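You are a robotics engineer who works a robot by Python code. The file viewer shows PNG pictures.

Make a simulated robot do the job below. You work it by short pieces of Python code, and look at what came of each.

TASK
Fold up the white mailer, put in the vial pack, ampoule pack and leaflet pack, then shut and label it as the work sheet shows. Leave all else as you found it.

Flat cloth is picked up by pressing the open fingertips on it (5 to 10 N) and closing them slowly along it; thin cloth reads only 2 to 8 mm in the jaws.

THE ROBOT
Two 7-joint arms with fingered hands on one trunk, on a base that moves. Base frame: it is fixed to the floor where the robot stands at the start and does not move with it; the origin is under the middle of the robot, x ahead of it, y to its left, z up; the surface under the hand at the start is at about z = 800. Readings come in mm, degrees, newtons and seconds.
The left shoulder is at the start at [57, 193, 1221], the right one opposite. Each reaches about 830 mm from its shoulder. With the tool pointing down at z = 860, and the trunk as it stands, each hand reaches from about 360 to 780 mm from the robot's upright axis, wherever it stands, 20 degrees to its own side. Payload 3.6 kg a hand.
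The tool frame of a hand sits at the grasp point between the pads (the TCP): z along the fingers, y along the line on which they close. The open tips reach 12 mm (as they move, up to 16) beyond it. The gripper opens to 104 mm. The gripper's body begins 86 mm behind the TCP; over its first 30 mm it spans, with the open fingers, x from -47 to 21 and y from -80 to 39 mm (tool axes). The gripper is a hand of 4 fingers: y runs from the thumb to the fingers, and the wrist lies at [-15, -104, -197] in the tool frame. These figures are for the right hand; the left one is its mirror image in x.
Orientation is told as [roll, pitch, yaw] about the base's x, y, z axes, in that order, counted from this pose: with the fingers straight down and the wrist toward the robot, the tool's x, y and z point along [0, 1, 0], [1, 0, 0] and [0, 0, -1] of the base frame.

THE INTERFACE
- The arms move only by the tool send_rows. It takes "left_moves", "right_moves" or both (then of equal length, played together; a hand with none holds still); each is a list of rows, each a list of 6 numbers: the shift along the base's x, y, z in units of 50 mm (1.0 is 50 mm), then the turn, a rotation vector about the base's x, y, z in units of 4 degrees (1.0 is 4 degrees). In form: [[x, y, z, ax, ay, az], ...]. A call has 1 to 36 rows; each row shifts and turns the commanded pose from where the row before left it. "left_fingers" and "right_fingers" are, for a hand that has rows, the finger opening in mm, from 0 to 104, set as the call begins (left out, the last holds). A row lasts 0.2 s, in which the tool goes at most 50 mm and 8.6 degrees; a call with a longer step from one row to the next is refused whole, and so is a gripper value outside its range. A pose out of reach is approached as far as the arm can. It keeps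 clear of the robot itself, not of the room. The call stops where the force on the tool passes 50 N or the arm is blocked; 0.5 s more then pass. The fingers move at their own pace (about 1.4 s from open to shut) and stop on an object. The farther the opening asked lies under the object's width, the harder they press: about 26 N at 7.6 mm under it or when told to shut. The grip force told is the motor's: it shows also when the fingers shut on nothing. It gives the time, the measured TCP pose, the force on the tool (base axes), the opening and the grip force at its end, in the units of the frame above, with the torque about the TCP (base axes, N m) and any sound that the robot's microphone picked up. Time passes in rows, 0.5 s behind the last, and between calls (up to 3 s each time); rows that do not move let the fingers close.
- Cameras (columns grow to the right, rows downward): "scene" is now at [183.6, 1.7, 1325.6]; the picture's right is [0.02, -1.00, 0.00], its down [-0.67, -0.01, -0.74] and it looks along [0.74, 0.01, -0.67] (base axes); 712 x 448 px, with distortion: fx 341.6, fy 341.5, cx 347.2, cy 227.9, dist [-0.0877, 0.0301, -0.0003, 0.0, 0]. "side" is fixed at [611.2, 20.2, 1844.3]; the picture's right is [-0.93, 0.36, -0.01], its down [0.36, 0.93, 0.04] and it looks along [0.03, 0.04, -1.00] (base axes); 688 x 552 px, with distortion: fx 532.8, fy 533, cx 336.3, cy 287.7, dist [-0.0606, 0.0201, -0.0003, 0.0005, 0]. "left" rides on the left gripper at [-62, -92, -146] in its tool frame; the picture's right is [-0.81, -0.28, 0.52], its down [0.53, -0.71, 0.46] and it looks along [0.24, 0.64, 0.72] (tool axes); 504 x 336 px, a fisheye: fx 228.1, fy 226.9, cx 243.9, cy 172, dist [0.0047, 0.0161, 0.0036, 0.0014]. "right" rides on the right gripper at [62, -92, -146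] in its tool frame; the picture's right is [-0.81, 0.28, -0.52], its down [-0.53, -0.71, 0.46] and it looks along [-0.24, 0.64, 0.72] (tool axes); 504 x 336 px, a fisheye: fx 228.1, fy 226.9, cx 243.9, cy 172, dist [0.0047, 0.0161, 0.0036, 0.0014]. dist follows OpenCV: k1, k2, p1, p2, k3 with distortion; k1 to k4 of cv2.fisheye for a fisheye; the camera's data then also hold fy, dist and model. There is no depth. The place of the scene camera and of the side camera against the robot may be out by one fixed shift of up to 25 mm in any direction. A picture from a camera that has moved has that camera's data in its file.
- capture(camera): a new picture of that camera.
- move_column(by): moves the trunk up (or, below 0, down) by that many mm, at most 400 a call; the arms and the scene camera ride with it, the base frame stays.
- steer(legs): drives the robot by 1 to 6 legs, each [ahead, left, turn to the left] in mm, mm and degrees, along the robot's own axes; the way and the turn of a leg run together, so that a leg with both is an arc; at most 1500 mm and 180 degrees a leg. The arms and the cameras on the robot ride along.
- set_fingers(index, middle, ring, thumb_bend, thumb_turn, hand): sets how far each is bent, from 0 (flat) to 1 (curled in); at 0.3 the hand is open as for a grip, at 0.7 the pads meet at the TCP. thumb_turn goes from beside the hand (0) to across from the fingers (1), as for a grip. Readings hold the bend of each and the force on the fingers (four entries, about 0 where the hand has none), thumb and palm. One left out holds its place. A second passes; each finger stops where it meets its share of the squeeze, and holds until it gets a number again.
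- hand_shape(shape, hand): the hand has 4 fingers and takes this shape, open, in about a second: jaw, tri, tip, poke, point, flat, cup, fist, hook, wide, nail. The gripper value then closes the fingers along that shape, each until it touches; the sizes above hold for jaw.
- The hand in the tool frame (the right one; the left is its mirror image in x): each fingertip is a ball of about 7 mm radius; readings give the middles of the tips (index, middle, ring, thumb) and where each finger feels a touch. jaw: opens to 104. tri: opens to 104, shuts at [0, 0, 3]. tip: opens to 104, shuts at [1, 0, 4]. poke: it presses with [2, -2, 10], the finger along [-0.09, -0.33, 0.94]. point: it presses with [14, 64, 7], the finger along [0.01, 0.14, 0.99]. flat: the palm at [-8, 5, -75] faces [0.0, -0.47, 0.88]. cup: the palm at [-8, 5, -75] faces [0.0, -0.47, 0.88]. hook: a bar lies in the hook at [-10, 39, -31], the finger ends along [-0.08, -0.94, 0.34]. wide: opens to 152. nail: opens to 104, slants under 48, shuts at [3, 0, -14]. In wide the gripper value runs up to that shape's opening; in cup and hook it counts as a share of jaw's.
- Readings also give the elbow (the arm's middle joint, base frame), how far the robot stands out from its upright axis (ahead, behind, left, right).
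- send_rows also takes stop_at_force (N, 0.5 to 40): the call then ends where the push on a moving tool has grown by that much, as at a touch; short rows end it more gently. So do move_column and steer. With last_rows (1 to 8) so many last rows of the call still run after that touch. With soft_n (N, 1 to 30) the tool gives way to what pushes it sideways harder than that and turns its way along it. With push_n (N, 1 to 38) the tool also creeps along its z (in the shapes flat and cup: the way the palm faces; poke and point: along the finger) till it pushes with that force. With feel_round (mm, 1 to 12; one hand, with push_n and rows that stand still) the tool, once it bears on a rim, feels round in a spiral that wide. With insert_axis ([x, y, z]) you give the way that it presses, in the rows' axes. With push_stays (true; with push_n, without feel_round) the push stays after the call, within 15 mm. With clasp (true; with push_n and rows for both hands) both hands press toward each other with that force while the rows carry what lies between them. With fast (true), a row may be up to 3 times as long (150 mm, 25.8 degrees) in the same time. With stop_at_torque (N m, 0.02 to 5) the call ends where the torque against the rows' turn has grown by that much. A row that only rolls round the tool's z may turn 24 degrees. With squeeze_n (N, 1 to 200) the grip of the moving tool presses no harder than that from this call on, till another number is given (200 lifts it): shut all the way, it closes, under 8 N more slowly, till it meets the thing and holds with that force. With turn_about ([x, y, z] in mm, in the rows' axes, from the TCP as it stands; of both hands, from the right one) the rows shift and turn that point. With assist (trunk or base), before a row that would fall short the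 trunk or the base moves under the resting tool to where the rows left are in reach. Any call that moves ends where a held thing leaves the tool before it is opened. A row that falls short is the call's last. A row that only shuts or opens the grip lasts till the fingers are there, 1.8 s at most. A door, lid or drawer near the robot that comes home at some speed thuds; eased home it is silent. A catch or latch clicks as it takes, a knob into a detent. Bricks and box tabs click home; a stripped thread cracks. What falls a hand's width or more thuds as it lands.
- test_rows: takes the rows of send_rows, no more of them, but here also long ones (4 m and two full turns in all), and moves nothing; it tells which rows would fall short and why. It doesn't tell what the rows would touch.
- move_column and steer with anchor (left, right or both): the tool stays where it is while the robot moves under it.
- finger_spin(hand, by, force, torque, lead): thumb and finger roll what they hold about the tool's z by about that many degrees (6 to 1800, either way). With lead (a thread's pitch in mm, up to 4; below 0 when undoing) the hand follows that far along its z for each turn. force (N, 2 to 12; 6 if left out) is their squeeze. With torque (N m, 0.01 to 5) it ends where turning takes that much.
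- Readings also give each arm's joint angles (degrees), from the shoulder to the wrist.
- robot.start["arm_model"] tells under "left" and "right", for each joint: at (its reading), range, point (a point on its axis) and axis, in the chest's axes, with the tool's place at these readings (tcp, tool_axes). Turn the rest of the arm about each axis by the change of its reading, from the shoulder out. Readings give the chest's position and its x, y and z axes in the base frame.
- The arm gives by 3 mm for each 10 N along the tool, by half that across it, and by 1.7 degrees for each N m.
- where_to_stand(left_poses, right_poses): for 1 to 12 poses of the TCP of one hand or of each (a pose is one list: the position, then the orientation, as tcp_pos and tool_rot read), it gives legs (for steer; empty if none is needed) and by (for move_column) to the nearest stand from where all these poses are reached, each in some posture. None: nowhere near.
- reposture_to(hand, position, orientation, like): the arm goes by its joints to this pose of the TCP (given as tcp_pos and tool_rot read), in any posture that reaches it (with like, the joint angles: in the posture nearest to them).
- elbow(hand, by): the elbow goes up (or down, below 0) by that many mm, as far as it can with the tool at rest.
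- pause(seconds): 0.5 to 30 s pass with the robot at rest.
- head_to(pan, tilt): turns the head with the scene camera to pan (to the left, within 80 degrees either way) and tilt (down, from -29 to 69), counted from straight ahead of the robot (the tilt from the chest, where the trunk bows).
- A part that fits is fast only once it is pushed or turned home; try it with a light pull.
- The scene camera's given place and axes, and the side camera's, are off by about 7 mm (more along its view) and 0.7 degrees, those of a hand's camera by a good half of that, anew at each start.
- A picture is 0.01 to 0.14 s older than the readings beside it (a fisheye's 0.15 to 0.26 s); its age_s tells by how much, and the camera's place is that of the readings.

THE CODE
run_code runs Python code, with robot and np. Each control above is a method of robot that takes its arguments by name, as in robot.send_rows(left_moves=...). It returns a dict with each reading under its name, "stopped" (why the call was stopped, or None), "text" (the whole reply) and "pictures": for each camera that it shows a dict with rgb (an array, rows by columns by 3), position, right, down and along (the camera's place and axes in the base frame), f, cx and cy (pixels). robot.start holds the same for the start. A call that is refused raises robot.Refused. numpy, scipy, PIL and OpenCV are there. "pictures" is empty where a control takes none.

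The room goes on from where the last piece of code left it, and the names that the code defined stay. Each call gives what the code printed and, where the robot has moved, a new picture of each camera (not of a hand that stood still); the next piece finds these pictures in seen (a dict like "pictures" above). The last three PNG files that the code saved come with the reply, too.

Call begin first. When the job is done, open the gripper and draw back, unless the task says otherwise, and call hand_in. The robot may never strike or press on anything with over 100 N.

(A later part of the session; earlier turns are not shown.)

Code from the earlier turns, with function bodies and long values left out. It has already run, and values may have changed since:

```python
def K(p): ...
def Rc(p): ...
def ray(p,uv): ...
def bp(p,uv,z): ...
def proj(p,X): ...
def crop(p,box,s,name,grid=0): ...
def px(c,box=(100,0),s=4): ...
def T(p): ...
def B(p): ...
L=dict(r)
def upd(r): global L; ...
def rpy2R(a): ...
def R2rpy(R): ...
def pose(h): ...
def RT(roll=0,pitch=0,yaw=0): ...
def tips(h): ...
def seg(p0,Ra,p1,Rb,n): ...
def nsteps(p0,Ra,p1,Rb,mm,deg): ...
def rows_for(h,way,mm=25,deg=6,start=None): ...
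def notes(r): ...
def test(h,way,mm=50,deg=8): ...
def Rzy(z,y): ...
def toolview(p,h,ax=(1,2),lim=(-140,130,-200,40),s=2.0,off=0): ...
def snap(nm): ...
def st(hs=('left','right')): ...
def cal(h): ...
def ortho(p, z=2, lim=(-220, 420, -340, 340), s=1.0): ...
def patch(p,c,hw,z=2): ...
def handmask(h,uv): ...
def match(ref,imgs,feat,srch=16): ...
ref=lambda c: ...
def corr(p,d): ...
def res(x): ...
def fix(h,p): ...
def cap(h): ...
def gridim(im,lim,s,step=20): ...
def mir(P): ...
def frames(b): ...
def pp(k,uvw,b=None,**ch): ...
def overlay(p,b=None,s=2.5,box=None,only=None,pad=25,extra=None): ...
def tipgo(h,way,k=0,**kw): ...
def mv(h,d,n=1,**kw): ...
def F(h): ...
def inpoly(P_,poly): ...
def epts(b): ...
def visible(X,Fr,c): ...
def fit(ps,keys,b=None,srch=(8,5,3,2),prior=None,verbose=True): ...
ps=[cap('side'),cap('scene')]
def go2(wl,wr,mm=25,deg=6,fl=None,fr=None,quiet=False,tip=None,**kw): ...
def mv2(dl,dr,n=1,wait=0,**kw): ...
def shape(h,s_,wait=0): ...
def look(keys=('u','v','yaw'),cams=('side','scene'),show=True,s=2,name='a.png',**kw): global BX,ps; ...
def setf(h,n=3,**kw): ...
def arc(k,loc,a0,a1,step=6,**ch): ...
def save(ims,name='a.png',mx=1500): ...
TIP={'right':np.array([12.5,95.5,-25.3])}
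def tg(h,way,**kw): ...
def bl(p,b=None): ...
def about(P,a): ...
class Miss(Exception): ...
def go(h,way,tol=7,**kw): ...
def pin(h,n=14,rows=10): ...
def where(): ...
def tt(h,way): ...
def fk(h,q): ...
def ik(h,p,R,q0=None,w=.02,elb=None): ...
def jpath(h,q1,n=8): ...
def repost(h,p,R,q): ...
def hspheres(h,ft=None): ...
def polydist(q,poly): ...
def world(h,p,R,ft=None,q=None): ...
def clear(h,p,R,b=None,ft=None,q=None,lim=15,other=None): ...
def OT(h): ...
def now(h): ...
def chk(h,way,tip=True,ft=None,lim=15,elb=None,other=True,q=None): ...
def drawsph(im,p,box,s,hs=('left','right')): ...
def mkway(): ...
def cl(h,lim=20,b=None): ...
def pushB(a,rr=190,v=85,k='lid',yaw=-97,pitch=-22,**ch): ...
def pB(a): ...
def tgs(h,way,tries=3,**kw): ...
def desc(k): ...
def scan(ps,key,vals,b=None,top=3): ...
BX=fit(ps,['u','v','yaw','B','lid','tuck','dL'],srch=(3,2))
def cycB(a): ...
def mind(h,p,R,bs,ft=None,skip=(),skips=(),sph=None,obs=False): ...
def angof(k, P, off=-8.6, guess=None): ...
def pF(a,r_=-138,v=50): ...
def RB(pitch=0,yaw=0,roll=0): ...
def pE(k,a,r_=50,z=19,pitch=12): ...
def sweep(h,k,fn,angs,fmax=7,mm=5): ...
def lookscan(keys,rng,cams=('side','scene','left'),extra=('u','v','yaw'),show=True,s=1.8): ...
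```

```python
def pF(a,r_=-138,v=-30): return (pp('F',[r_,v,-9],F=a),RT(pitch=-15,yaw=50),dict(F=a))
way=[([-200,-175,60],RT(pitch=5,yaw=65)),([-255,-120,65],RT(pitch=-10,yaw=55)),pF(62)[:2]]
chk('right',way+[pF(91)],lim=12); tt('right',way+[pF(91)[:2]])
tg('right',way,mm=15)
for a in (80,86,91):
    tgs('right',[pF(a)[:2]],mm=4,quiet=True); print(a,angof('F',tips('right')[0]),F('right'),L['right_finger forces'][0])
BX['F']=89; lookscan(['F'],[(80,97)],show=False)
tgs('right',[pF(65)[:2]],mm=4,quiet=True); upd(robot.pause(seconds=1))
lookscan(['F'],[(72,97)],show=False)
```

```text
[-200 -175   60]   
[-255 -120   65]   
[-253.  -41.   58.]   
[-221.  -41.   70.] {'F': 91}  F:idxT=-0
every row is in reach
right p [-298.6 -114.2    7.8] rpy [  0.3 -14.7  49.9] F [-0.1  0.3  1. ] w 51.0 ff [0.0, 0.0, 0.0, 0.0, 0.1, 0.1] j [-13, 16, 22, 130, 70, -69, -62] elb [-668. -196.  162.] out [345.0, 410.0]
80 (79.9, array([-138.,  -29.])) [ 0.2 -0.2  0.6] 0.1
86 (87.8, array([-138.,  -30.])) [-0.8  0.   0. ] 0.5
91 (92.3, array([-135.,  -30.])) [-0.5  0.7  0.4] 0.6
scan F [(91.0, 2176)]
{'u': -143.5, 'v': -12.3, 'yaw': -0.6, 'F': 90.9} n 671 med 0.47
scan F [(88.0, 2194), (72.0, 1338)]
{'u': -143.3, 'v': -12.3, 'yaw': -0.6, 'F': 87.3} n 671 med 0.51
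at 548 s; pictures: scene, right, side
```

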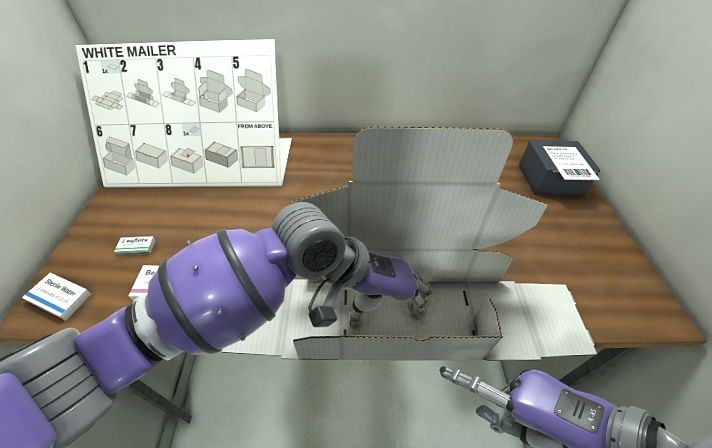

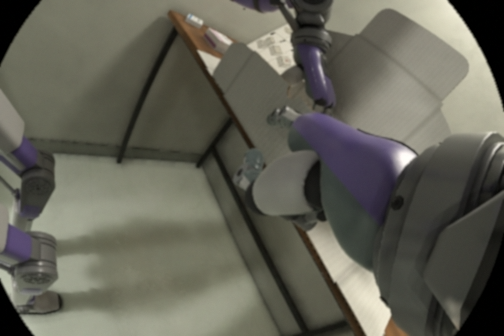

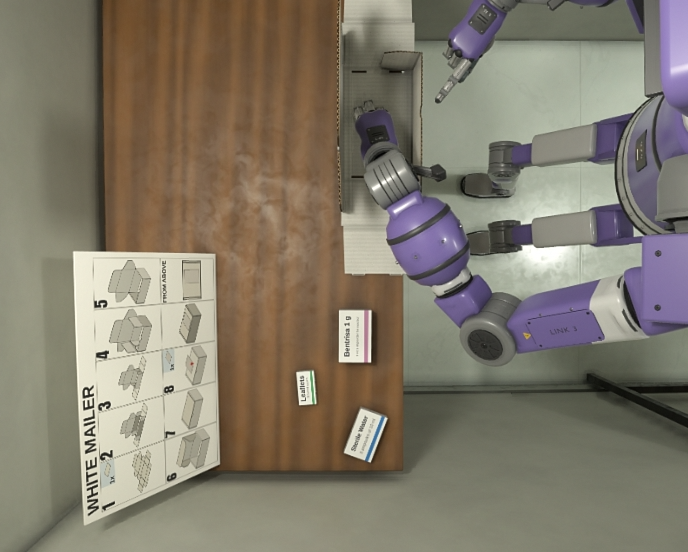

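```python
def pE(k,a,r_=48,z=24,pitch=10):
    sg=1 if k[2]=='L' else -1; fr=k[1]=='F'
    yaw=np.interp(a,[0,125],[65,85]) if fr else np.interp(a,[0,40,90,125],[90,85,70,58])
    return (pp(k,[(-1 if fr else 1)*(68+z),sg*(105+r_),-9],**{k:a}),RB(pitch,-sg*yaw),{k:a})
w0=pE('eBR',-15)
way=[([-260,-150,70],RT(pitch=-5,yaw=55)),([-150,-195,70],RT(pitch=5,yaw=70)),(w0[0]+[0,-40,10],w0[1]),w0]+[pE('eBR',a) for a in (0,30,60,90,110,125)]
chk('right',way,lim=12,elb=200); tt('right',[w[:2] for w in way])
```

```text
[-260 -150   70]   
[-150 -195   70]   
[ -54. -202.   34.]   
[ -54. -162.   24.] {'eBR': -15}  eBR:idx2=-2
[ -66. -166.   24.] {'eBR': 0}  eBR:idxT=1
[ -91. -164.   24.] {'eBR': 30}  eBR:idxT=1
[-112. -149.   24.] {'eBR': 60}  eBR:idxT=0
[-122. -127.   24.] {'eBR': 90}  eBR:idxT=0
[-122. -110.   24.] {'eBR': 110}  eBR:idxT=0
[-119.  -97.   24.] {'eBR': 125}  eBR:idxT=-0 eFR:idx1=11
every row is in reach
at 548 s; pictures: scene, side
```

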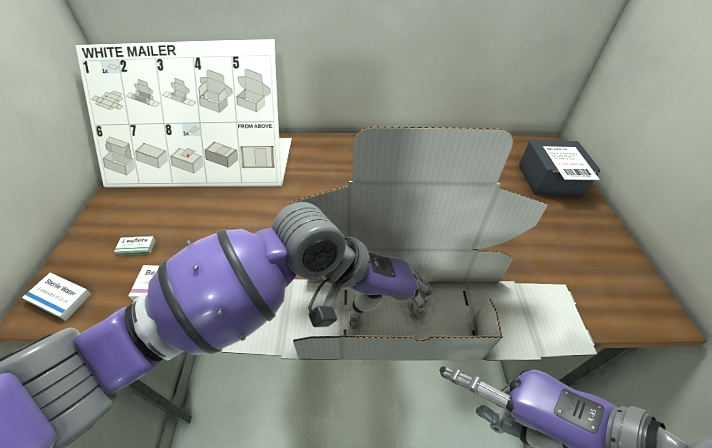

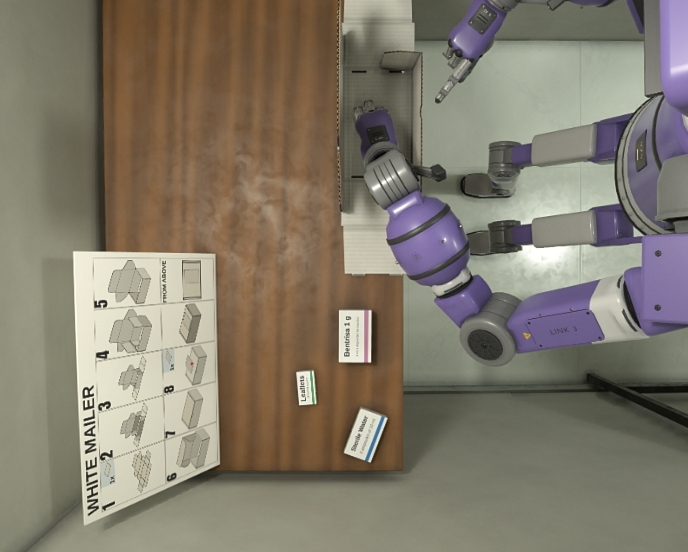

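```python
tg('right',[w[:2] for w in way[:2]],mm=18); tg('right',[w[:2] for w in way[2:3]],mm=15); tg('right',[w0[:2]],mm=8,quiet=True)
sweep('right','eBR',pE,[(0,15,30),(45,60),(75,90),(100,112,124)])
tgs('right',[pE('eBR',a)[:2] for a in (110,92)]+[(bl([22,-150,35]),RB(10,70))],mm=6); upd(robot.pause(seconds=1))
BX.update(eBR=88); look(('u','v','yaw'),cams=('side','scene','left'),show=False); lookscan(['B','F','eBR','eFR'],[(78,97),(78,97),(65,110),(70,100)],cams=('side','scene','left','right'),show=False)
save([overlay(p,s=2) for p in ps[:3]])
```

```text
right p [-172.3 -290.    52.8] rpy [ 0.   5.4 70.4] F [-0.4  1.7  0.3] w 50.1 ff [0.0, 0.0, 0.0, 0.1, 0.1, 0.0] j [27, 51, 7, 93, 81, -90, -69] elb [-469. -346.  224.] out [345.0, 547.0]
right p [ -41.3 -302.2   25.2] rpy [ 0.   9.9 89.2] F [0.7 0.3 0. ] w 50.1 ff [0.0, 0.0, 0.1, 0.0, 0.1, 0.0] j [73, 37, -22, 40, 66, -95, -104] elb [-299. -276.  267.] out [345.0, 531.0]
30 (24.9, array([  87., -157.])) F [ 1.3 -0.   0. ] 1.2 pin [-3.6 -1.7 19.9] out [345.0, 503.0]
60 (58.3, array([ 100., -142.])) F [ 0.4 -2.6  0. ] 1.1 pin [-4.2 -1.8 20.3] out [345.0, 499.0]
90 (95.6, array([  93., -146.])) F [ 0.  -0.9 -0.5] 1.2 pin [-2.9 -0.8 19.6] out [345.0, 489.0]
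124 (118.0, array([  90., -146.])) F [ 0.  -1.2  0.2] 0.8 pin [-3.3 -1.6 21. ] out [345.0, 472.0]
right p [-146.2 -260.3   27.1] rpy [-0.2  9.7 69. ] F [ 0.6  1.1 -0.7] w 50.7 ff [0.1, 0.1, 0.1, 0.0, 0.0, 0.0] j [34, 48, -4, 92, 73, -87, -64] elb [-444. -330.  214.] out [345.0, 514.0]
{'u': -143.2, 'v': -12.6, 'yaw': -0.6} n 626 med 0.46
scan B [(81.0, 4609), (90.0, 4210), (94.0, 3344)]
scan F [(88.0, 2562)]
scan eBR [(84.0, 737), (104.0, 505), (108.0, 490)]
scan eFR [(86.0, 715)]
{'u': -143.2, 'v': -12.5, 'yaw': -0.6, 'B': 81.5, 'F': 87.4, 'eBR': 84.3, 'eFR': 86.8} n 804 med 0.44
at 569 s; pictures: scene, right, side, a.png
```

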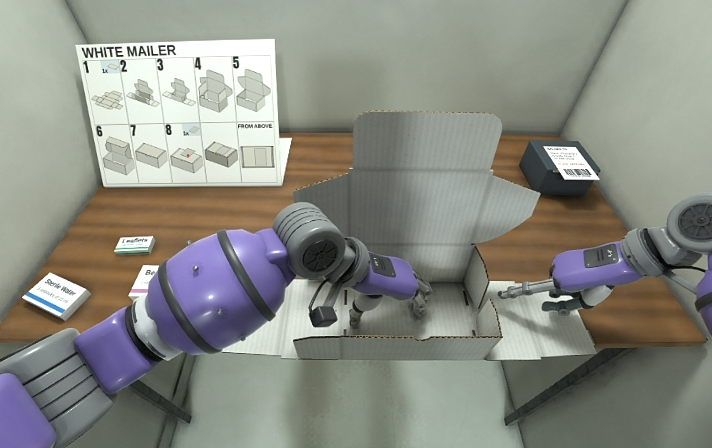

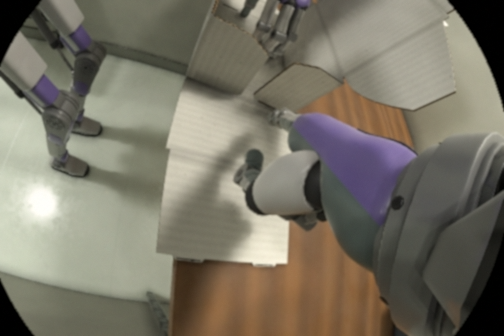

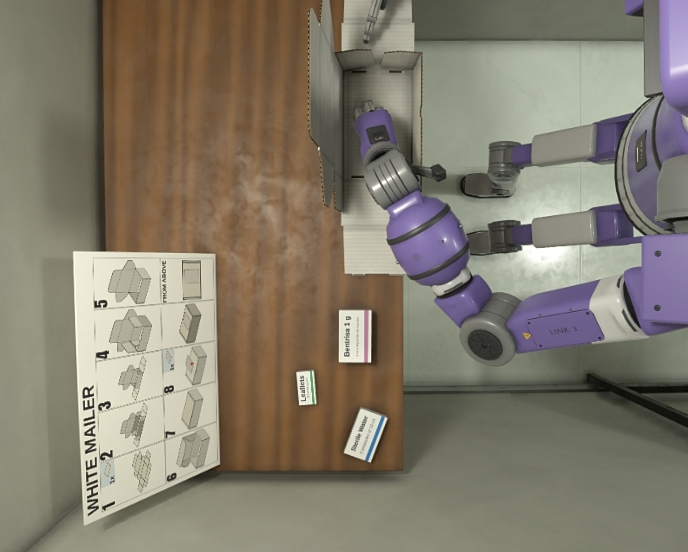

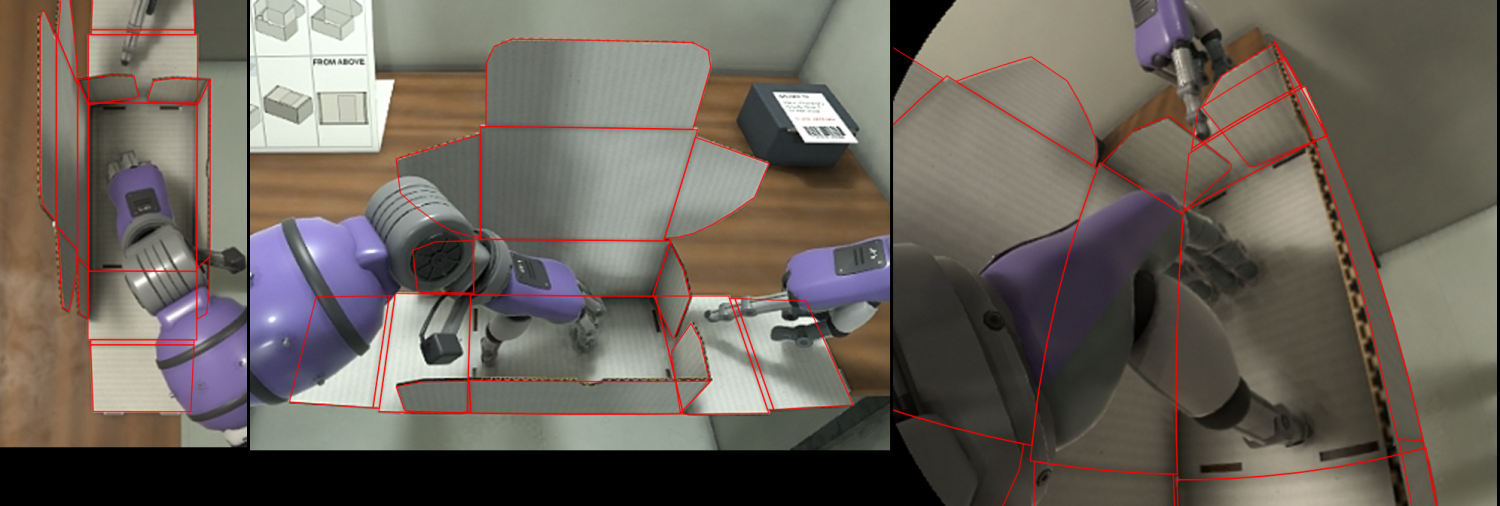

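```python
mv('left',[0,0,30],3); go('left',[(bl([-15,60,130]),None),(bl([-30,260,150]),RB(5,-70))],quiet=True)
tg('right',[(bl([-10,-120,150]),RB(0,65))],mm=15)
shape('right','jaw'); shape('left','point',1); setf('left',index=0.0); TIP['left']=np.array(L['left_fingertips'][0])
Pp=bl([0,-28,14]); Qp=RB(0,80)
way=[(Pp+[0,0,120],Qp),(Pp+[0,0,4],Qp)]
go('right',way[:1],f=85); chk('right',way,tip=False,lim=20)
go('right',way[1:],mm=10,quiet=True); pin('right',20)
look(('u','v','yaw','B','F'),show=False,srch=(3,2))
w0=pE('eFL',-20); wy=[(w0[0]+[0,10,110],w0[1]),w0]+[pE('eFL',a) for a in (0,30,60,90,110,125)]
chk('left',wy,lim=12,elb=230); tt('left',[w[:2] for w in wy])
```

```text
right p [-186.5 -225.2  125.4] rpy [ 0.1  0.  64.4] F [-0.8 -0.2  0.2] w 50.7 ff [0.0, 0.0, 0.0, 0.0, 0.2, 0.0] j [22, 51, 14, 112, 85, -90, -49] elb [-489. -349.  226.] out [517.0, 528.0]
left [0.0, 1.0, 1.0, 1.0, 0.87] [[-11.4, 98.5, -26.9], [10.4, -6.7, -57.6], [24.6, -10.8, -63.4], [-18.1, 30.9, -27.3]]
right p [-143.7  -40.8  136.9] rpy [ 0.   0.5 79.5] F [ 0.1 -0.7  1.2] w 84.0 ff [0.1, 0.0, 0.1, 0.0, 0.1, 0.0] j [51, 36, -20, 114, 74, -94, -36] elb [-366. -270.  196.] out [517.0, 441.0]
[-143.  -41.  136.]   
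[-143.  -41.   20.]   base:idxT=6 table:idxT=9
right p [-141.7  -40.5   13.5] rpy [-0.3 -0.7 79.4] F [-0.1  0.3 19.9] w 86.9 ff [1.0, 7.9, 0.0, 0.0, 10.9, 0.0] j [40, 33, -23, 102, 67, -80, -52] elb [-410. -260.  168.] out [518.0, 428.0]
[-139.3    6.1    9.2 -122.     5.5    9.9 -151.6  -89.2    9.1]
{'u': -143.2, 'v': -12.2, 'yaw': -0.7, 'B': 81.4, 'F': 87.7} n 621 med 0.5
[-237.  146.  133.]  IKERR 4 
[-237.  136.   23.] {'eFL': -20}  eFL:idx2=-3
[-221.  142.   24.] {'eFL': 0}  eFL:idx2=1
[-196.  139.   25.] {'eFL': 30}  eFL:idx3=3
[-175.  125.   25.] {'eFL': 60}  eFL:idxT=3
[-165.  102.   26.] {'eFL': 90}  eFL:idxT=3
[-165.   85.   26.] {'eFL': 110}  eFL:idxT=3
[-169.   73.   26.] {'eFL': 125}  eFL:idxT=2
every row is in reach
at 590 s; pictures: scene, right, left, side
```

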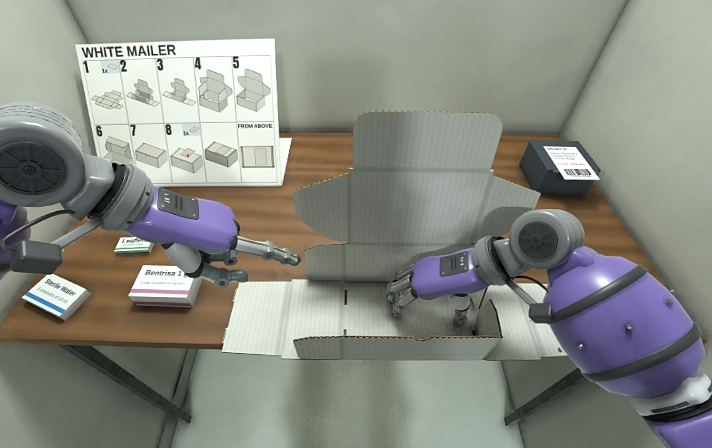

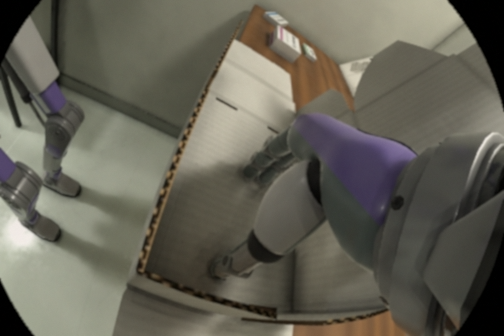

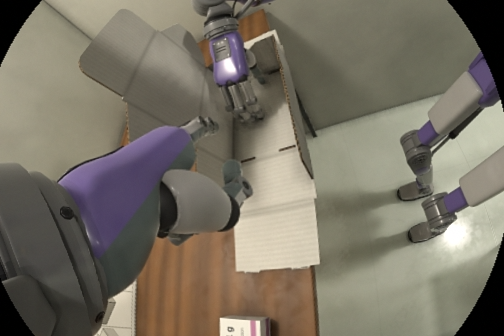

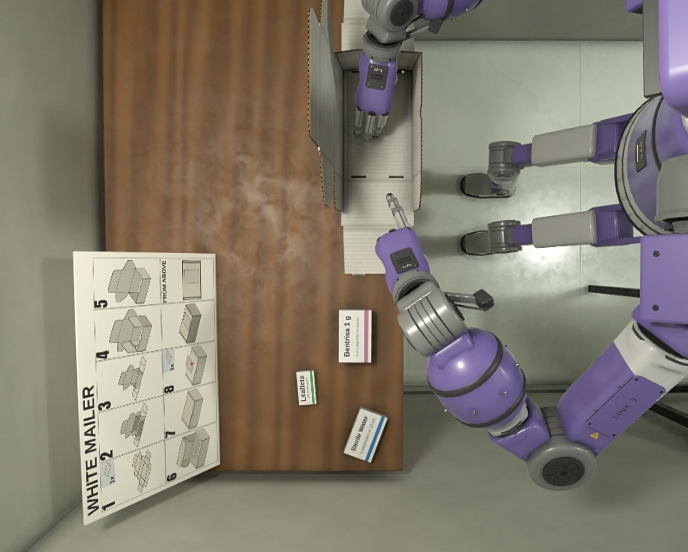

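```python
TIP['left']=np.array([-12,96,-25.])
tg('left',[(w0[0]+[0,25,95],w0[1]),(w0[0]+[0,5,0],w0[1])],mm=15)
sweep('left','eFL',pE,[(-8,5,15,30),(45,60),(75,90),(100,112,124)])
tgs('left',[pE('eFL',a)[:2] for a in (110,92)]+[(bl([-22,150,35]),RB(10,-78))],mm=6); upd(robot.pause(seconds=1))
BX.update(eFL=86); lookscan(['F','eFL'],[(72,97),(65,110)],cams=('side','scene','right'),show=False)
w0=pE('eBL',-15); wy=[(bl([20,195,40]),RB(10,-85)),(w0[0]+[0,40,10],w0[1]),w0]+[pE('eBL',a) for a in (0,30,60,90,110,125)]
chk('left',wy,lim=12,elb=230); tt('left',[w[:2] for w in wy])
```

```text
left p [-265.7  237.    14.8] rpy [  0.    9.8 -65.7] F [-0.8  0.   0.6] w 50.5 ff [0.0, 0.1, 0.0, 0.0, 0.0, 0.1] j [37, 58, -46, 131, 52, -64, -9] elb [-451.  535.  242.] out [520.0, 427.0]
30 (29.7, array([-90., 155.])) F [-2.   2.2 -0.4] 1.7 pin [-1.1  0.6 19.9] out [505.0, 427.0]
60 (62.1, array([-92., 153.])) F [-0.5  0.2 -0.9] 1.4 pin [-0.7 -0.4 19.7] out [486.0, 427.0]
90 (97.3, array([-97., 147.])) F [ 0.7  1.3 -0.6] 1.1 pin [-0.   0.3 20.2] out [463.0, 427.0]
124 (128.4, array([-95., 154.])) F [0.8 0.7 0.6] 1.4 pin [-0.8  0.5 20.1] out [439.0, 427.0]
left p [-170.4  238.    27.1] rpy [ -0.4   9.4 -79. ] F [-0.5 -0.7 -0.6] w 50.3 ff [0.0, 0.0, 0.1, 0.0, 0.0, 0.0] j [54, 48, -47, 111, 70, -72, -34] elb [-383.  501.  229.] out [488.0, 427.0]
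scan F [(80.0, 2542), (92.0, 1770)]
scan eFL [(84.0, 668), (72.0, 428), (109.0, 384)]
{'u': -142.9, 'v': -11.7, 'yaw': -0.6, 'F': 80.6, 'eFL': 82.9} n 780 med 0.51
[-121.  183.   42.]   
[-47. 176.  31.]   
[-47. 136.  21.] {'eBL': -15}  eBL:idx2=-8
[-59. 140.  22.] {'eBL': 0}  eBL:idx2=-4
[-84. 139.  26.] {'eBL': 30}  eBL:idx3=0
[-105.  125.   29.] {'eBL': 60}  eBL:idx3=1
[-116.  102.   31.] {'eBL': 90}  eBL:idxT=2
[-116.   85.   31.] {'eBL': 110}  eBL:idxT=2
[-113.   73.   30.] {'eBL': 125}  eBL:idxT=2
every row is in reach
at 607 s; pictures: scene, right, left, side
```

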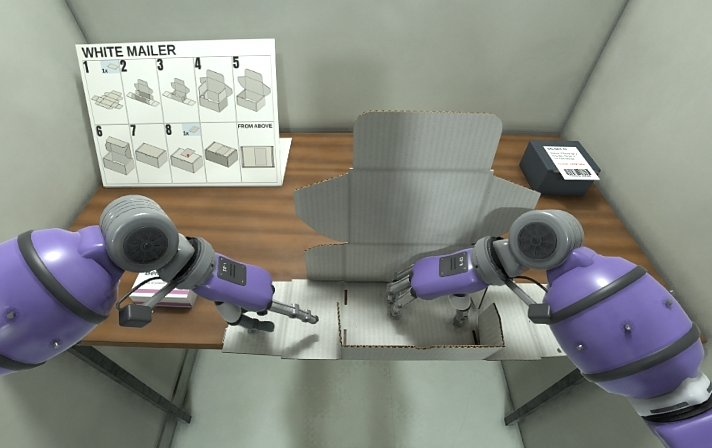

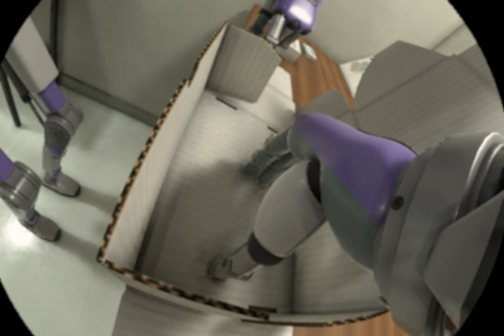

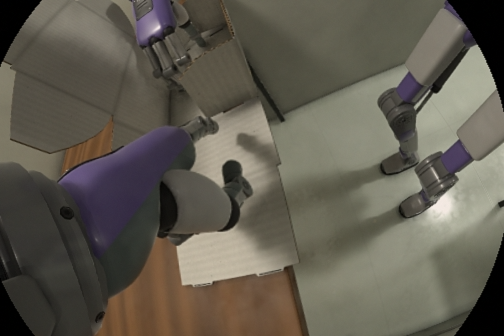

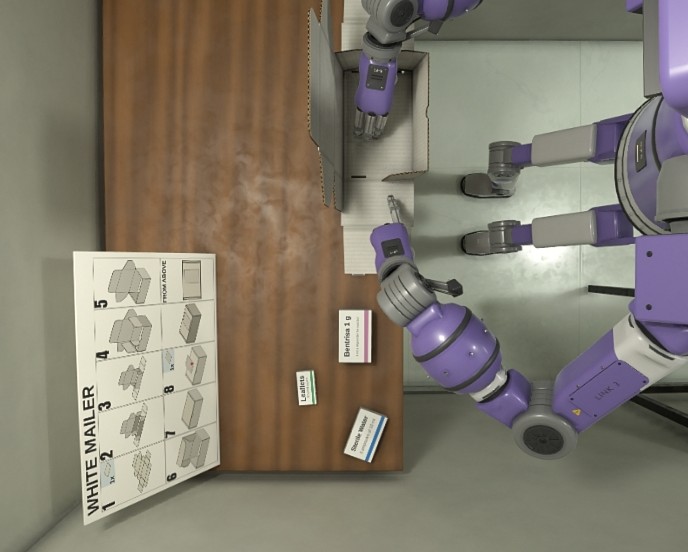

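```python
w0=pE('eBL',-24)
tg('left',[(bl([20,195,40]),RB(10,-85)),(w0[0]+[0,48,10],w0[1])],mm=15,quiet=True); tg('left',[w0[:2]],mm=8,quiet=True)
sweep('left','eBL',pE,[(-10,0,15,30),(45,60),(75,90),(100,114,127)])
tgs('left',[pE('eBL',a)[:2] for a in (110,92)]+[(bl([22,150,38]),RB(10,-70))],mm=6); upd(robot.pause(seconds=1))
BX.update(eBL=86); lookscan(['B','eBL','F','eFL'],[(72,95),(65,110),(72,95),(70,100)],cams=('side','scene','right'),s=2)
```

```text
30 (29.1, array([ 90., 156.])) F [ 0.6  1.1 -0.3] 1.8 pin [-1.1 -1.5 20.6] out [438.0, 428.0]
60 (67.9, array([ 98., 148.])) F [-0.3  0.6  1.7] 1.4 pin [-0.3 -0.6 20.2] out [451.0, 428.0]
90 (90.7, array([ 99., 146.])) F [0.  0.  0.9] 0.8 pin [-0.9  0.3 20.5] out [453.0, 428.0]
127 (130.4, array([ 96., 155.])) F [-0.8  1.5  0.2] 1.2 pin [-1.2 -1.  20. ] out [430.0, 428.0]
left p [-141.7  236.9   32.4] rpy [ -0.2  10.1 -70.6] F [-0.5 -0.5  0.6] w 50.4 ff [0.0, 0.0, 0.0, 0.0, 0.0, 0.0] j [57, 45, -47, 107, 66, -73, -27] elb [-371.  491.  228.] out [477.0, 428.0]
scan B [(79.0, 4118), (90.0, 4003), (94.0, 3266)]
scan eBL [(85.0, 577), (105.0, 323), (109.0, 318)]
scan F [(80.0, 2568), (92.0, 1810)]
scan eFL [(84.0, 662)]
{'u': -142.9, 'v': -11.8, 'yaw': -0.6, 'B': 79.0, 'eBL': 84.9, 'F': 80.8, 'eFL': 82.9} n 815 med 0.46
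at 626 s; pictures: scene, left, side, a.png
```

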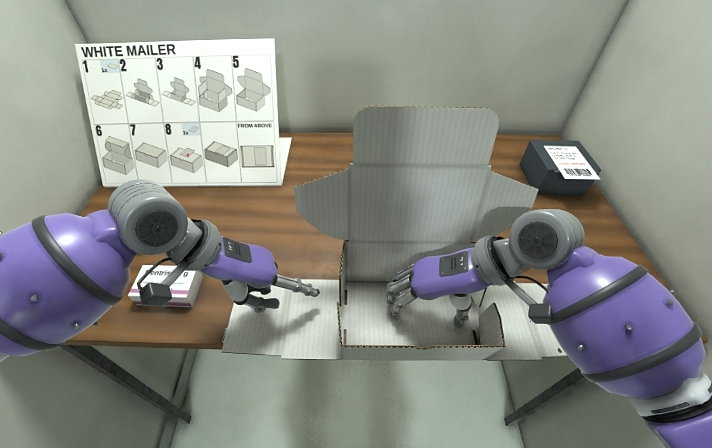

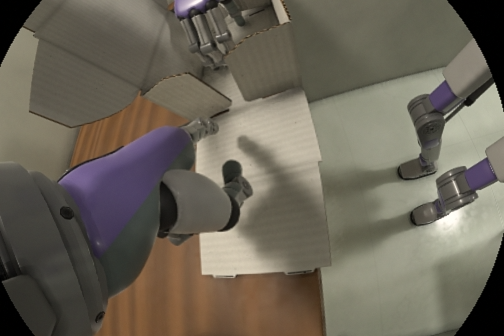

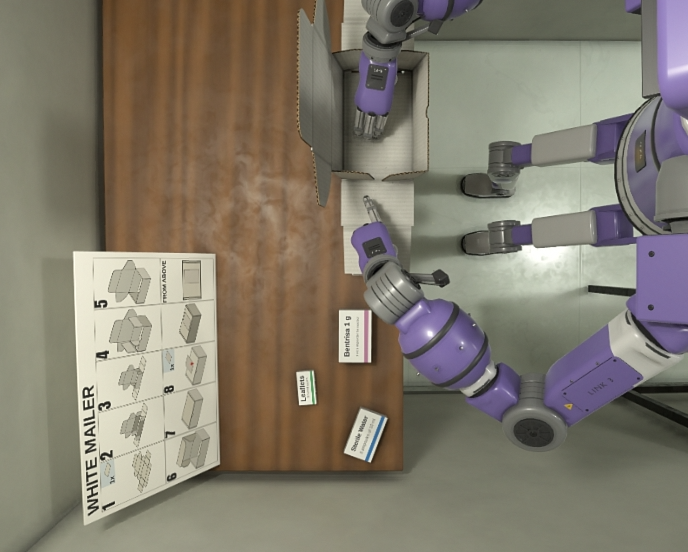

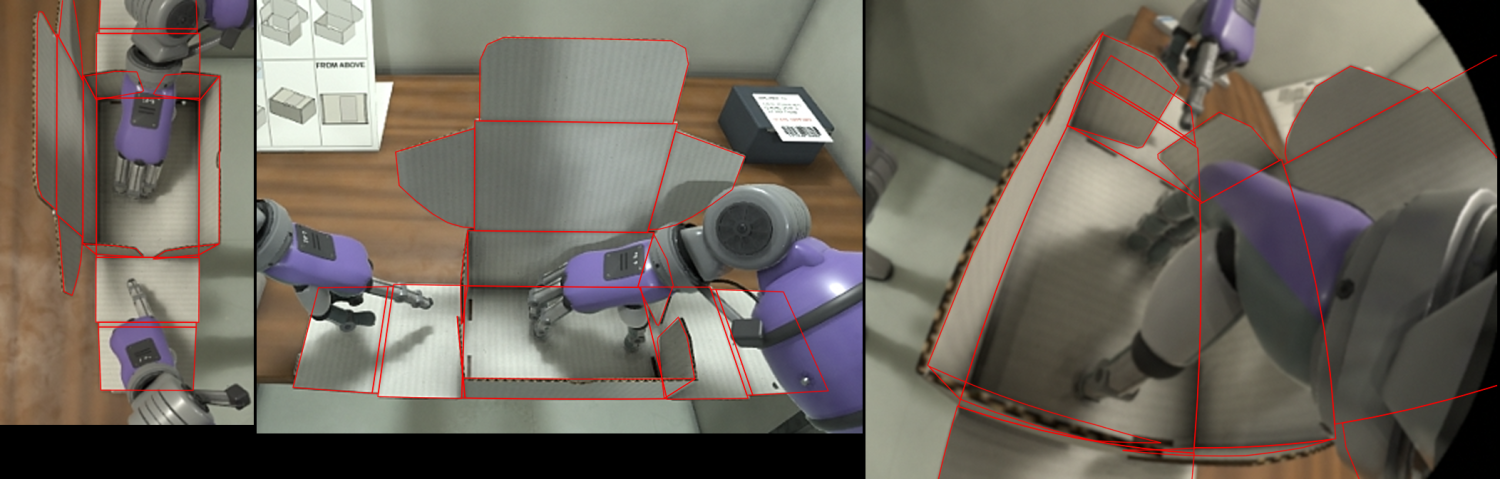

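```python
def pS(k,a,r_=72):
    sg=1 if k[1]=='L' else -1
    u_=np.interp(a,[0,15,40,70],[-57,-52,-30,-10]); yaw=np.interp(a,[0,20,60,90],[42,45,62,75]); pt=np.interp(a,[0,25,60,90],[-35,-35,-28,-22])
    return (pp(k,[u_,sg*(108.5+r_),-9],**{k:a}),RB(pt,-sg*yaw),{k:a})
w0=pS('sL',-8)
wy=[(bl([-60,200,70]),RB(-5,-60)),(bl([-100,200,55]),RB(-30,-45)),(w0[0]+[-35,15,-2],w0[1]),w0]+[pS('sL',a) for a in (0,10,25,40,60,75,90)]
chk('left',wy,lim=15,elb=200); tt('left',[w[:2] for w in wy])
```

```text
[-201.  189.   72.]   
[-241.  189.   57.]   
[-233.  182.  -19.]   
[-198.  167.  -17.] {'sL': -8}  sL:idx3=-6 rL:idx2=-1 table:idxT=1 iL:idx2=3
[-198.  169.   -7.] {'sL': 0}  sL:idx3=-8 rL:idx2=-3 iL:idx2=0 table:idxT=1
[-195.  170.    6.] {'sL': 10}  sL:idx3=-8 rL:idx2=-7 iL:idx2=-5 table:idxT=-0
[-184.  166.   24.] {'sL': 25}  rL:idx2=-5 iL:idx2=-5 sL:idx3=-4 table:ring2=6
[-171.  158.   41.] {'sL': 40}  table:ring2=-1 sL:idx3=-1 rL:idx3=-1 iL:idx2=0
[-158.  141.   60.] {'sL': 60}  sL:idxT=1 rL:idx3=4 iL:idx3=6
[-151.  124.   69.] {'sL': 75}  sL:idxT=1 rL:idx3=8 iL:idx3=10
[-152.  106.   74.] {'sL': 90}  eFL:idxT=-1 sL:idxT=1 rL:idx3=9 iL:idx3=14
every row is in reach
at 626 s; pictures: scene, side
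```

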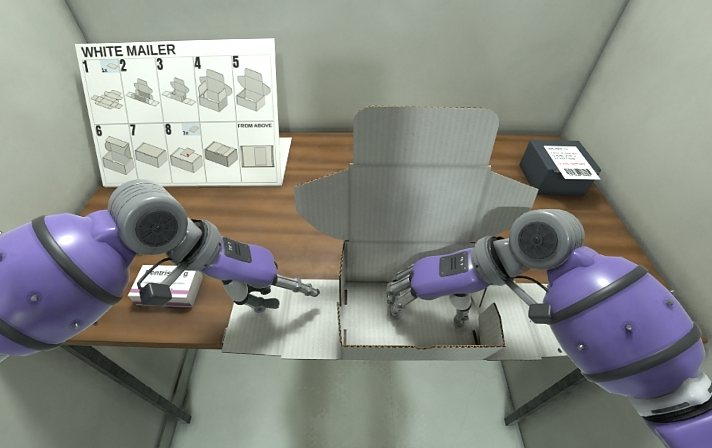

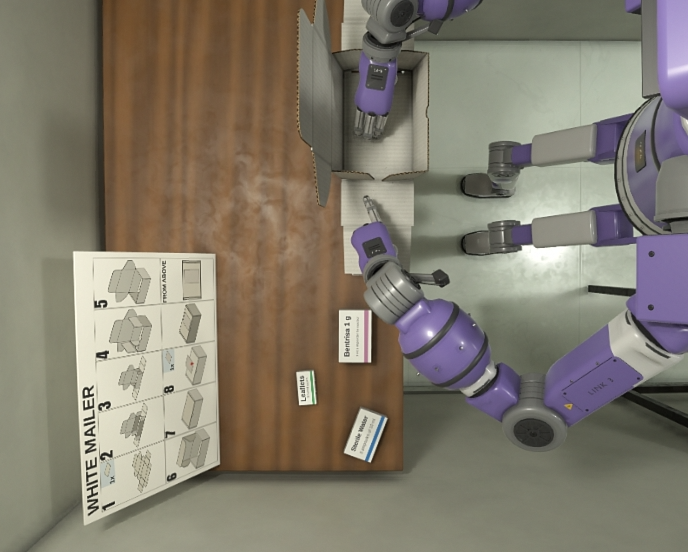

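```python
def pS(k,a,r_=72):
    sg=1 if k[1]=='L' else -1
    u_=np.interp(a,[0,15,40,60,80],[-60,-58,-46,-26,-10]); yaw=np.interp(a,[0,30,60,90],[40,42,60,75]); pt=np.interp(a,[0,25,60,90],[-35,-33,-26,-22])
    return (pp(k,[u_,sg*(108.5+r_),-9],**{k:a}),RB(pt,-sg*yaw),{k:a})
w0=pS('sL',-10)
wy=[(bl([-60,200,70]),RB(-5,-60)),(bl([-105,200,60]),RB(-30,-42)),(w0[0]+[-40,15,0],w0[1]),w0]
chk('left',wy+[pS('sL',a) for a in (0,10,25,40,50,60,75,90)],lim=8,elb=200)
tg('left',[w[:2] for w in wy[:3]],mm=14); tg('left',[w0[:2]],mm=6,quiet=True)
sweep('left','sL',pS,[(-4,4,12,20),(30,40),(50,60),(70,80),(88,)])
BX.update(sL=86); lookscan(['sL','B','F'],[(70,95),(70,95),(70,95)],cams=('side','scene','right'),s=2)
```

```text
[-201.  189.   72.]   
[-246.  189.   62.]   
[-241.  182.  -19.]   
[-201.  167.  -19.] {'sL': -10}  sL:idx3=-6 rL:idx3=1 table:idxT=4 iL:idx2=5
[-201.  169.   -7.] {'sL': 0}  sL:idx3=-8 rL:idx3=-1 iL:idx2=3 table:idxT=4
[-200.  170.    6.] {'sL': 10}  sL:idx3=-8 rL:idx3=-3 iL:idx2=-0 table:idxT=4
[-194.  166.   24.] {'sL': 25}  rL:idx2=-6 sL:idx3=-5 iL:idx2=-5
[-187.  158.   41.] {'sL': 40}  sL:idx3=-2 rL:idx3=-2 iL:idx2=-1
[-177.  150.   51.] {'sL': 50}  sL:idx3=1 rL:idx3=1 iL:idx2=3
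[-167.  141.   60.] {'sL': 60}  sL:idxT=1 rL:idx3=4 iL:idx3=5
[-155.  124.   69.] {'sL': 75}  sL:idxT=1 rL:idx3=7
[-152.  106.   74.] {'sL': 90}  eFL:idxT=-1 sL:idxT=1
left p [-281.   231.2  -95.8] rpy [  0.1 -35.2 -40.7] F [ 0.4  0.6 -0.7] w 50.4 ff [0.0, 0.0, 0.1, 0.1, 0.0, 0.0] j [0, 48, -38, 100, 27, 20, -4] elb [-585.  507.  205.] out [493.0, 427.0]
20 (22.0, array([-55., 184.])) F [-0.5  1.3 -1.6] 1.6 pin [-1.4  0.1 19.1] out [503.0, 427.0]
40 (43.3, array([-47., 182.])) F [ 1.5  0.8 -1.6] 1.9 pin [-0.2 -0.1 19.8] out [530.0, 427.0]
60 (55.2, array([-34., 170.])) F [ 0.1  2.  -0.3] 1.4 pin [-1.   0.6 20.2] out [532.0, 427.0]
80 (79.4, array([-10., 184.])) F [ 0.7  0.5 -1.2] 1.3 pin [-0.8  0.3 20.7] out [519.0, 427.0]
88 (87.7, array([-19., 172.])) F [ 0.1  1.9 -0.3] 1.5 pin [-0.1 -0.5 20.4] out [507.0, 427.0]
scan sL [(89.0, 1345), (92.0, 1337), (81.0, 1092)]
scan B [(78.0, 3919), (90.0, 3776), (73.0, 3073)]
scan F [(80.0, 2355), (70.0, 1751), (92.0, 1498)]
{'u': -142.3, 'v': -13.6, 'yaw': -0.7, 'sL': 88.7, 'B': 78.2, 'F': 80.4} n 541 med 0.47
at 643 s; pictures: scene, left, side, a.png
```

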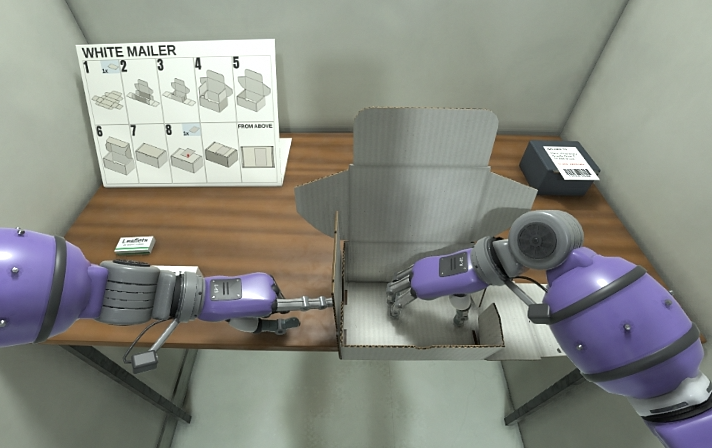

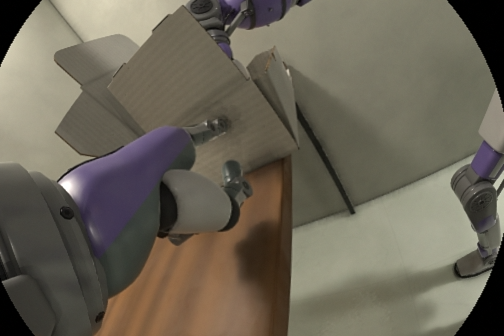

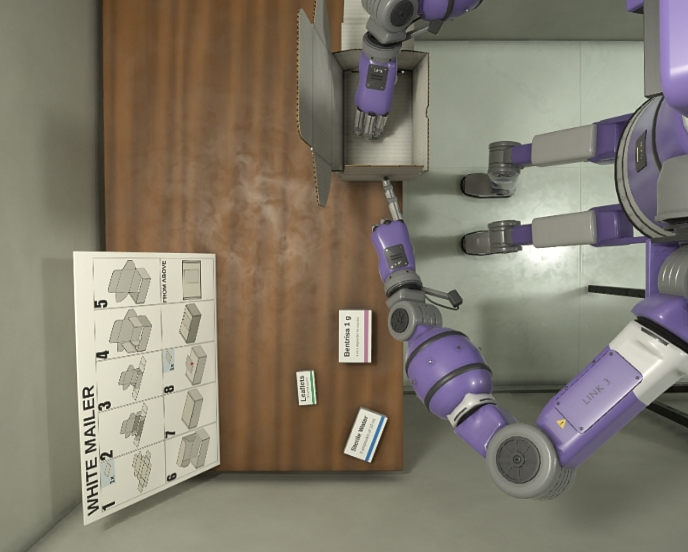

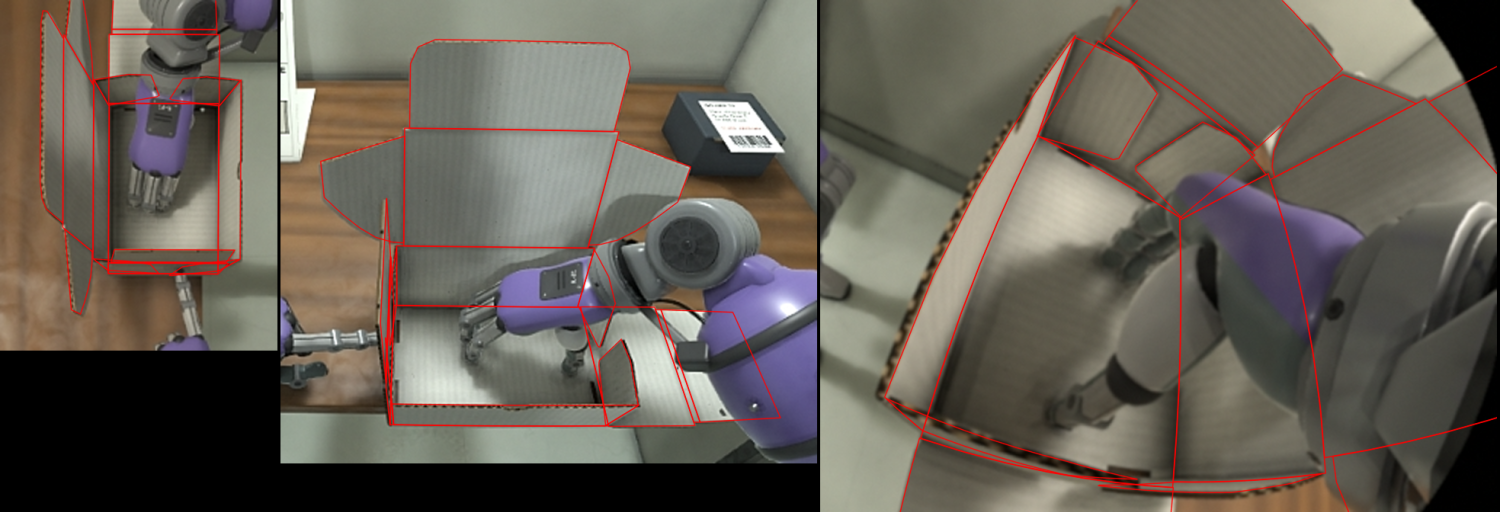

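```python
tgs('left',[pS('sL',a)[:2] for a in (75,60,48)],mm=8,quiet=True); upd(robot.pause(seconds=1))
lookscan(['sL','eFL','eBL'],[(40,75),(75,100),(75,100)],cams=('side','scene','right'),show=False)
def pF(a,r_=-138,v=40,yaw=-50): return (pp('F',[r_,v,-9],F=a),RT(pitch=-15,yaw=yaw),dict(F=a))
wy=[(bl([-100,175,60]),RB(-20,-55)),(bl([-118,90,65]),RT(pitch=-15,yaw=-50)),pF(68),pF(92)]
chk('left',wy,lim=15,elb=200); tt('left',[w[:2] for w in wy])
```

```text
scan sL [(54.0, 1629), (68.0, 1058), (72.0, 1005)]
scan eFL [(82.0, 639), (85.0, 596), (93.0, 480)]
scan eBL [(84.0, 548)]
{'u': -142.4, 'v': -13.5, 'yaw': -0.7, 'sL': 54.4, 'eFL': 81.9, 'eBL': 80.6} n 864 med 0.48
[-240.  163.   62.]   
[-259.   78.   67.]   
[-246.   28.   62.] {'F': 68}  F:idx3=0
[-219.   27.   70.] {'F': 92}  F:idxT=0
every row is in reach
at 647 s; pictures: scene, left, side
```

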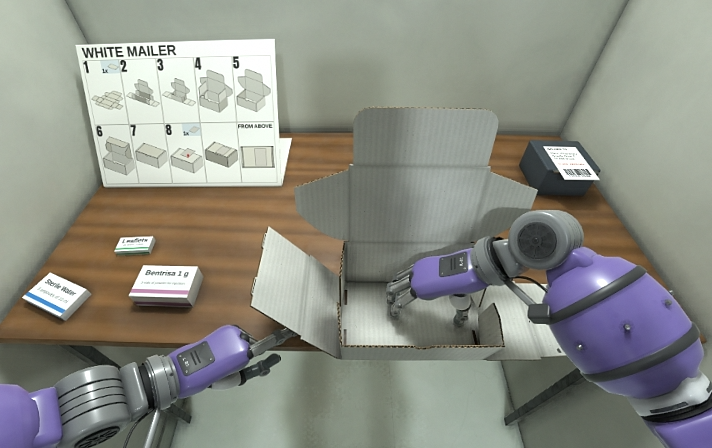

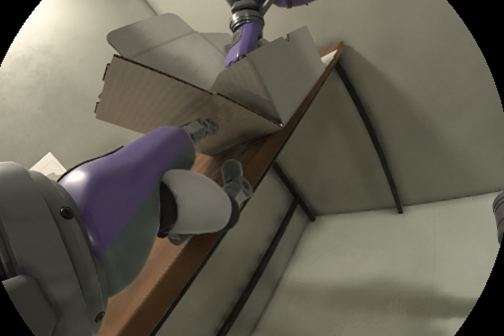

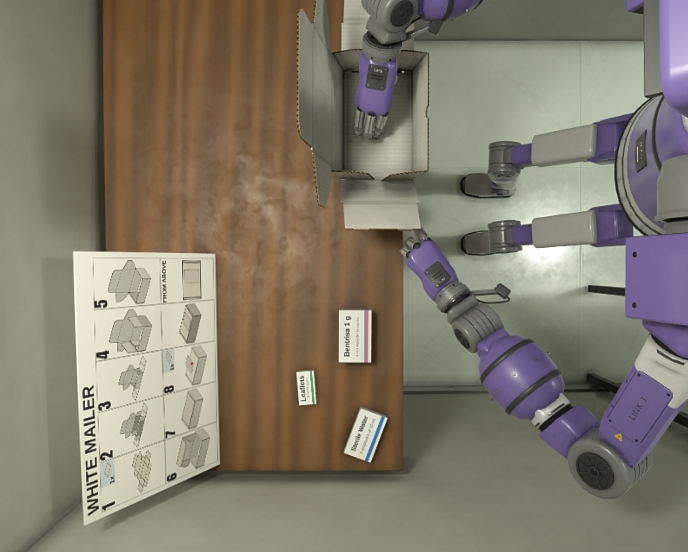

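```python
tg('left',[(bl([-95,170,40]),RB(-28,-52))]+[w[:2] for w in wy[1:3]],mm=12)
for a in (82,88,92):
    tgs('left',[pF(a)[:2]],mm=4,quiet=True); print(a,angof('F',tips('left')[0]),F('left'),L['left_finger forces'][0])
tgs('left',[pF(65)[:2]],mm=5,quiet=True); upd(robot.pause(seconds=.5))
lookscan(['F'],[(75,97)],cams=('side','scene','right'),show=False)
def pB(a,v=80): return pushB(a,180,v,yaw=-100,pitch=-12)
wy=[(bl([-115,190,75]),RB(-10,-55)),(bl([-90,260,130]),RB(-5,-70)),(bl([60,260,130]),RB(-5,-90)),(bl([115,220,110]),RB(-10,-98)),(pB(68,150)[0],pB(68)[1]),pB(68)[:2],pB(80),pB(92)]
chk('left',wy,lim=25,elb=250); tt('left',[w[:2] for w in wy])
```

```text
left p [-290.5  101.4   14.6] rpy [  0.2 -15.  -50.1] F [-0.9  0.4  0.3] w 50.2 ff [0.0, 0.1, 0.0, 0.0, 0.0, 0.0] j [7, 34, -38, 136, 15, -49, 0] elb [-570.  444.  152.] out [426.0, 427.0]
82 (80.4, array([-136.,   39.])) [-0.   0.9 -0.5] 0.0
88 (88.5, array([-139.,   41.])) [-1.3  0.6 -0.9] 0.9
92 (91.7, array([-138.,   37.])) [-0.6 -0.7  0. ] 1.0
scan F [(88.0, 2307)]
{'u': -143.1, 'v': -12.6, 'yaw': -0.5, 'F': 89.2} n 727 med 0.47
[-256.  178.   77.]   
[-231.  248.  132.]   
[-81. 247. 132.]   
[-26. 206. 112.]   
[-22. 136. 101.]   dL:idx2=18
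[-23.  66. 101.]   lid:idx2=18 dL:idx2=18
[-44.  66. 109.] {'B': 80}  lid:idx2=-1 dL:idx2=-0 B:idxT=16
[-67.  67. 112.] {'B': 92}  lid:idxT=1 dL:idx2=4 B:idxT=16 iL:th2=16 rL:th3=22 sL:th3=23
every row is in reach
at 657 s; pictures: scene, left, side
```

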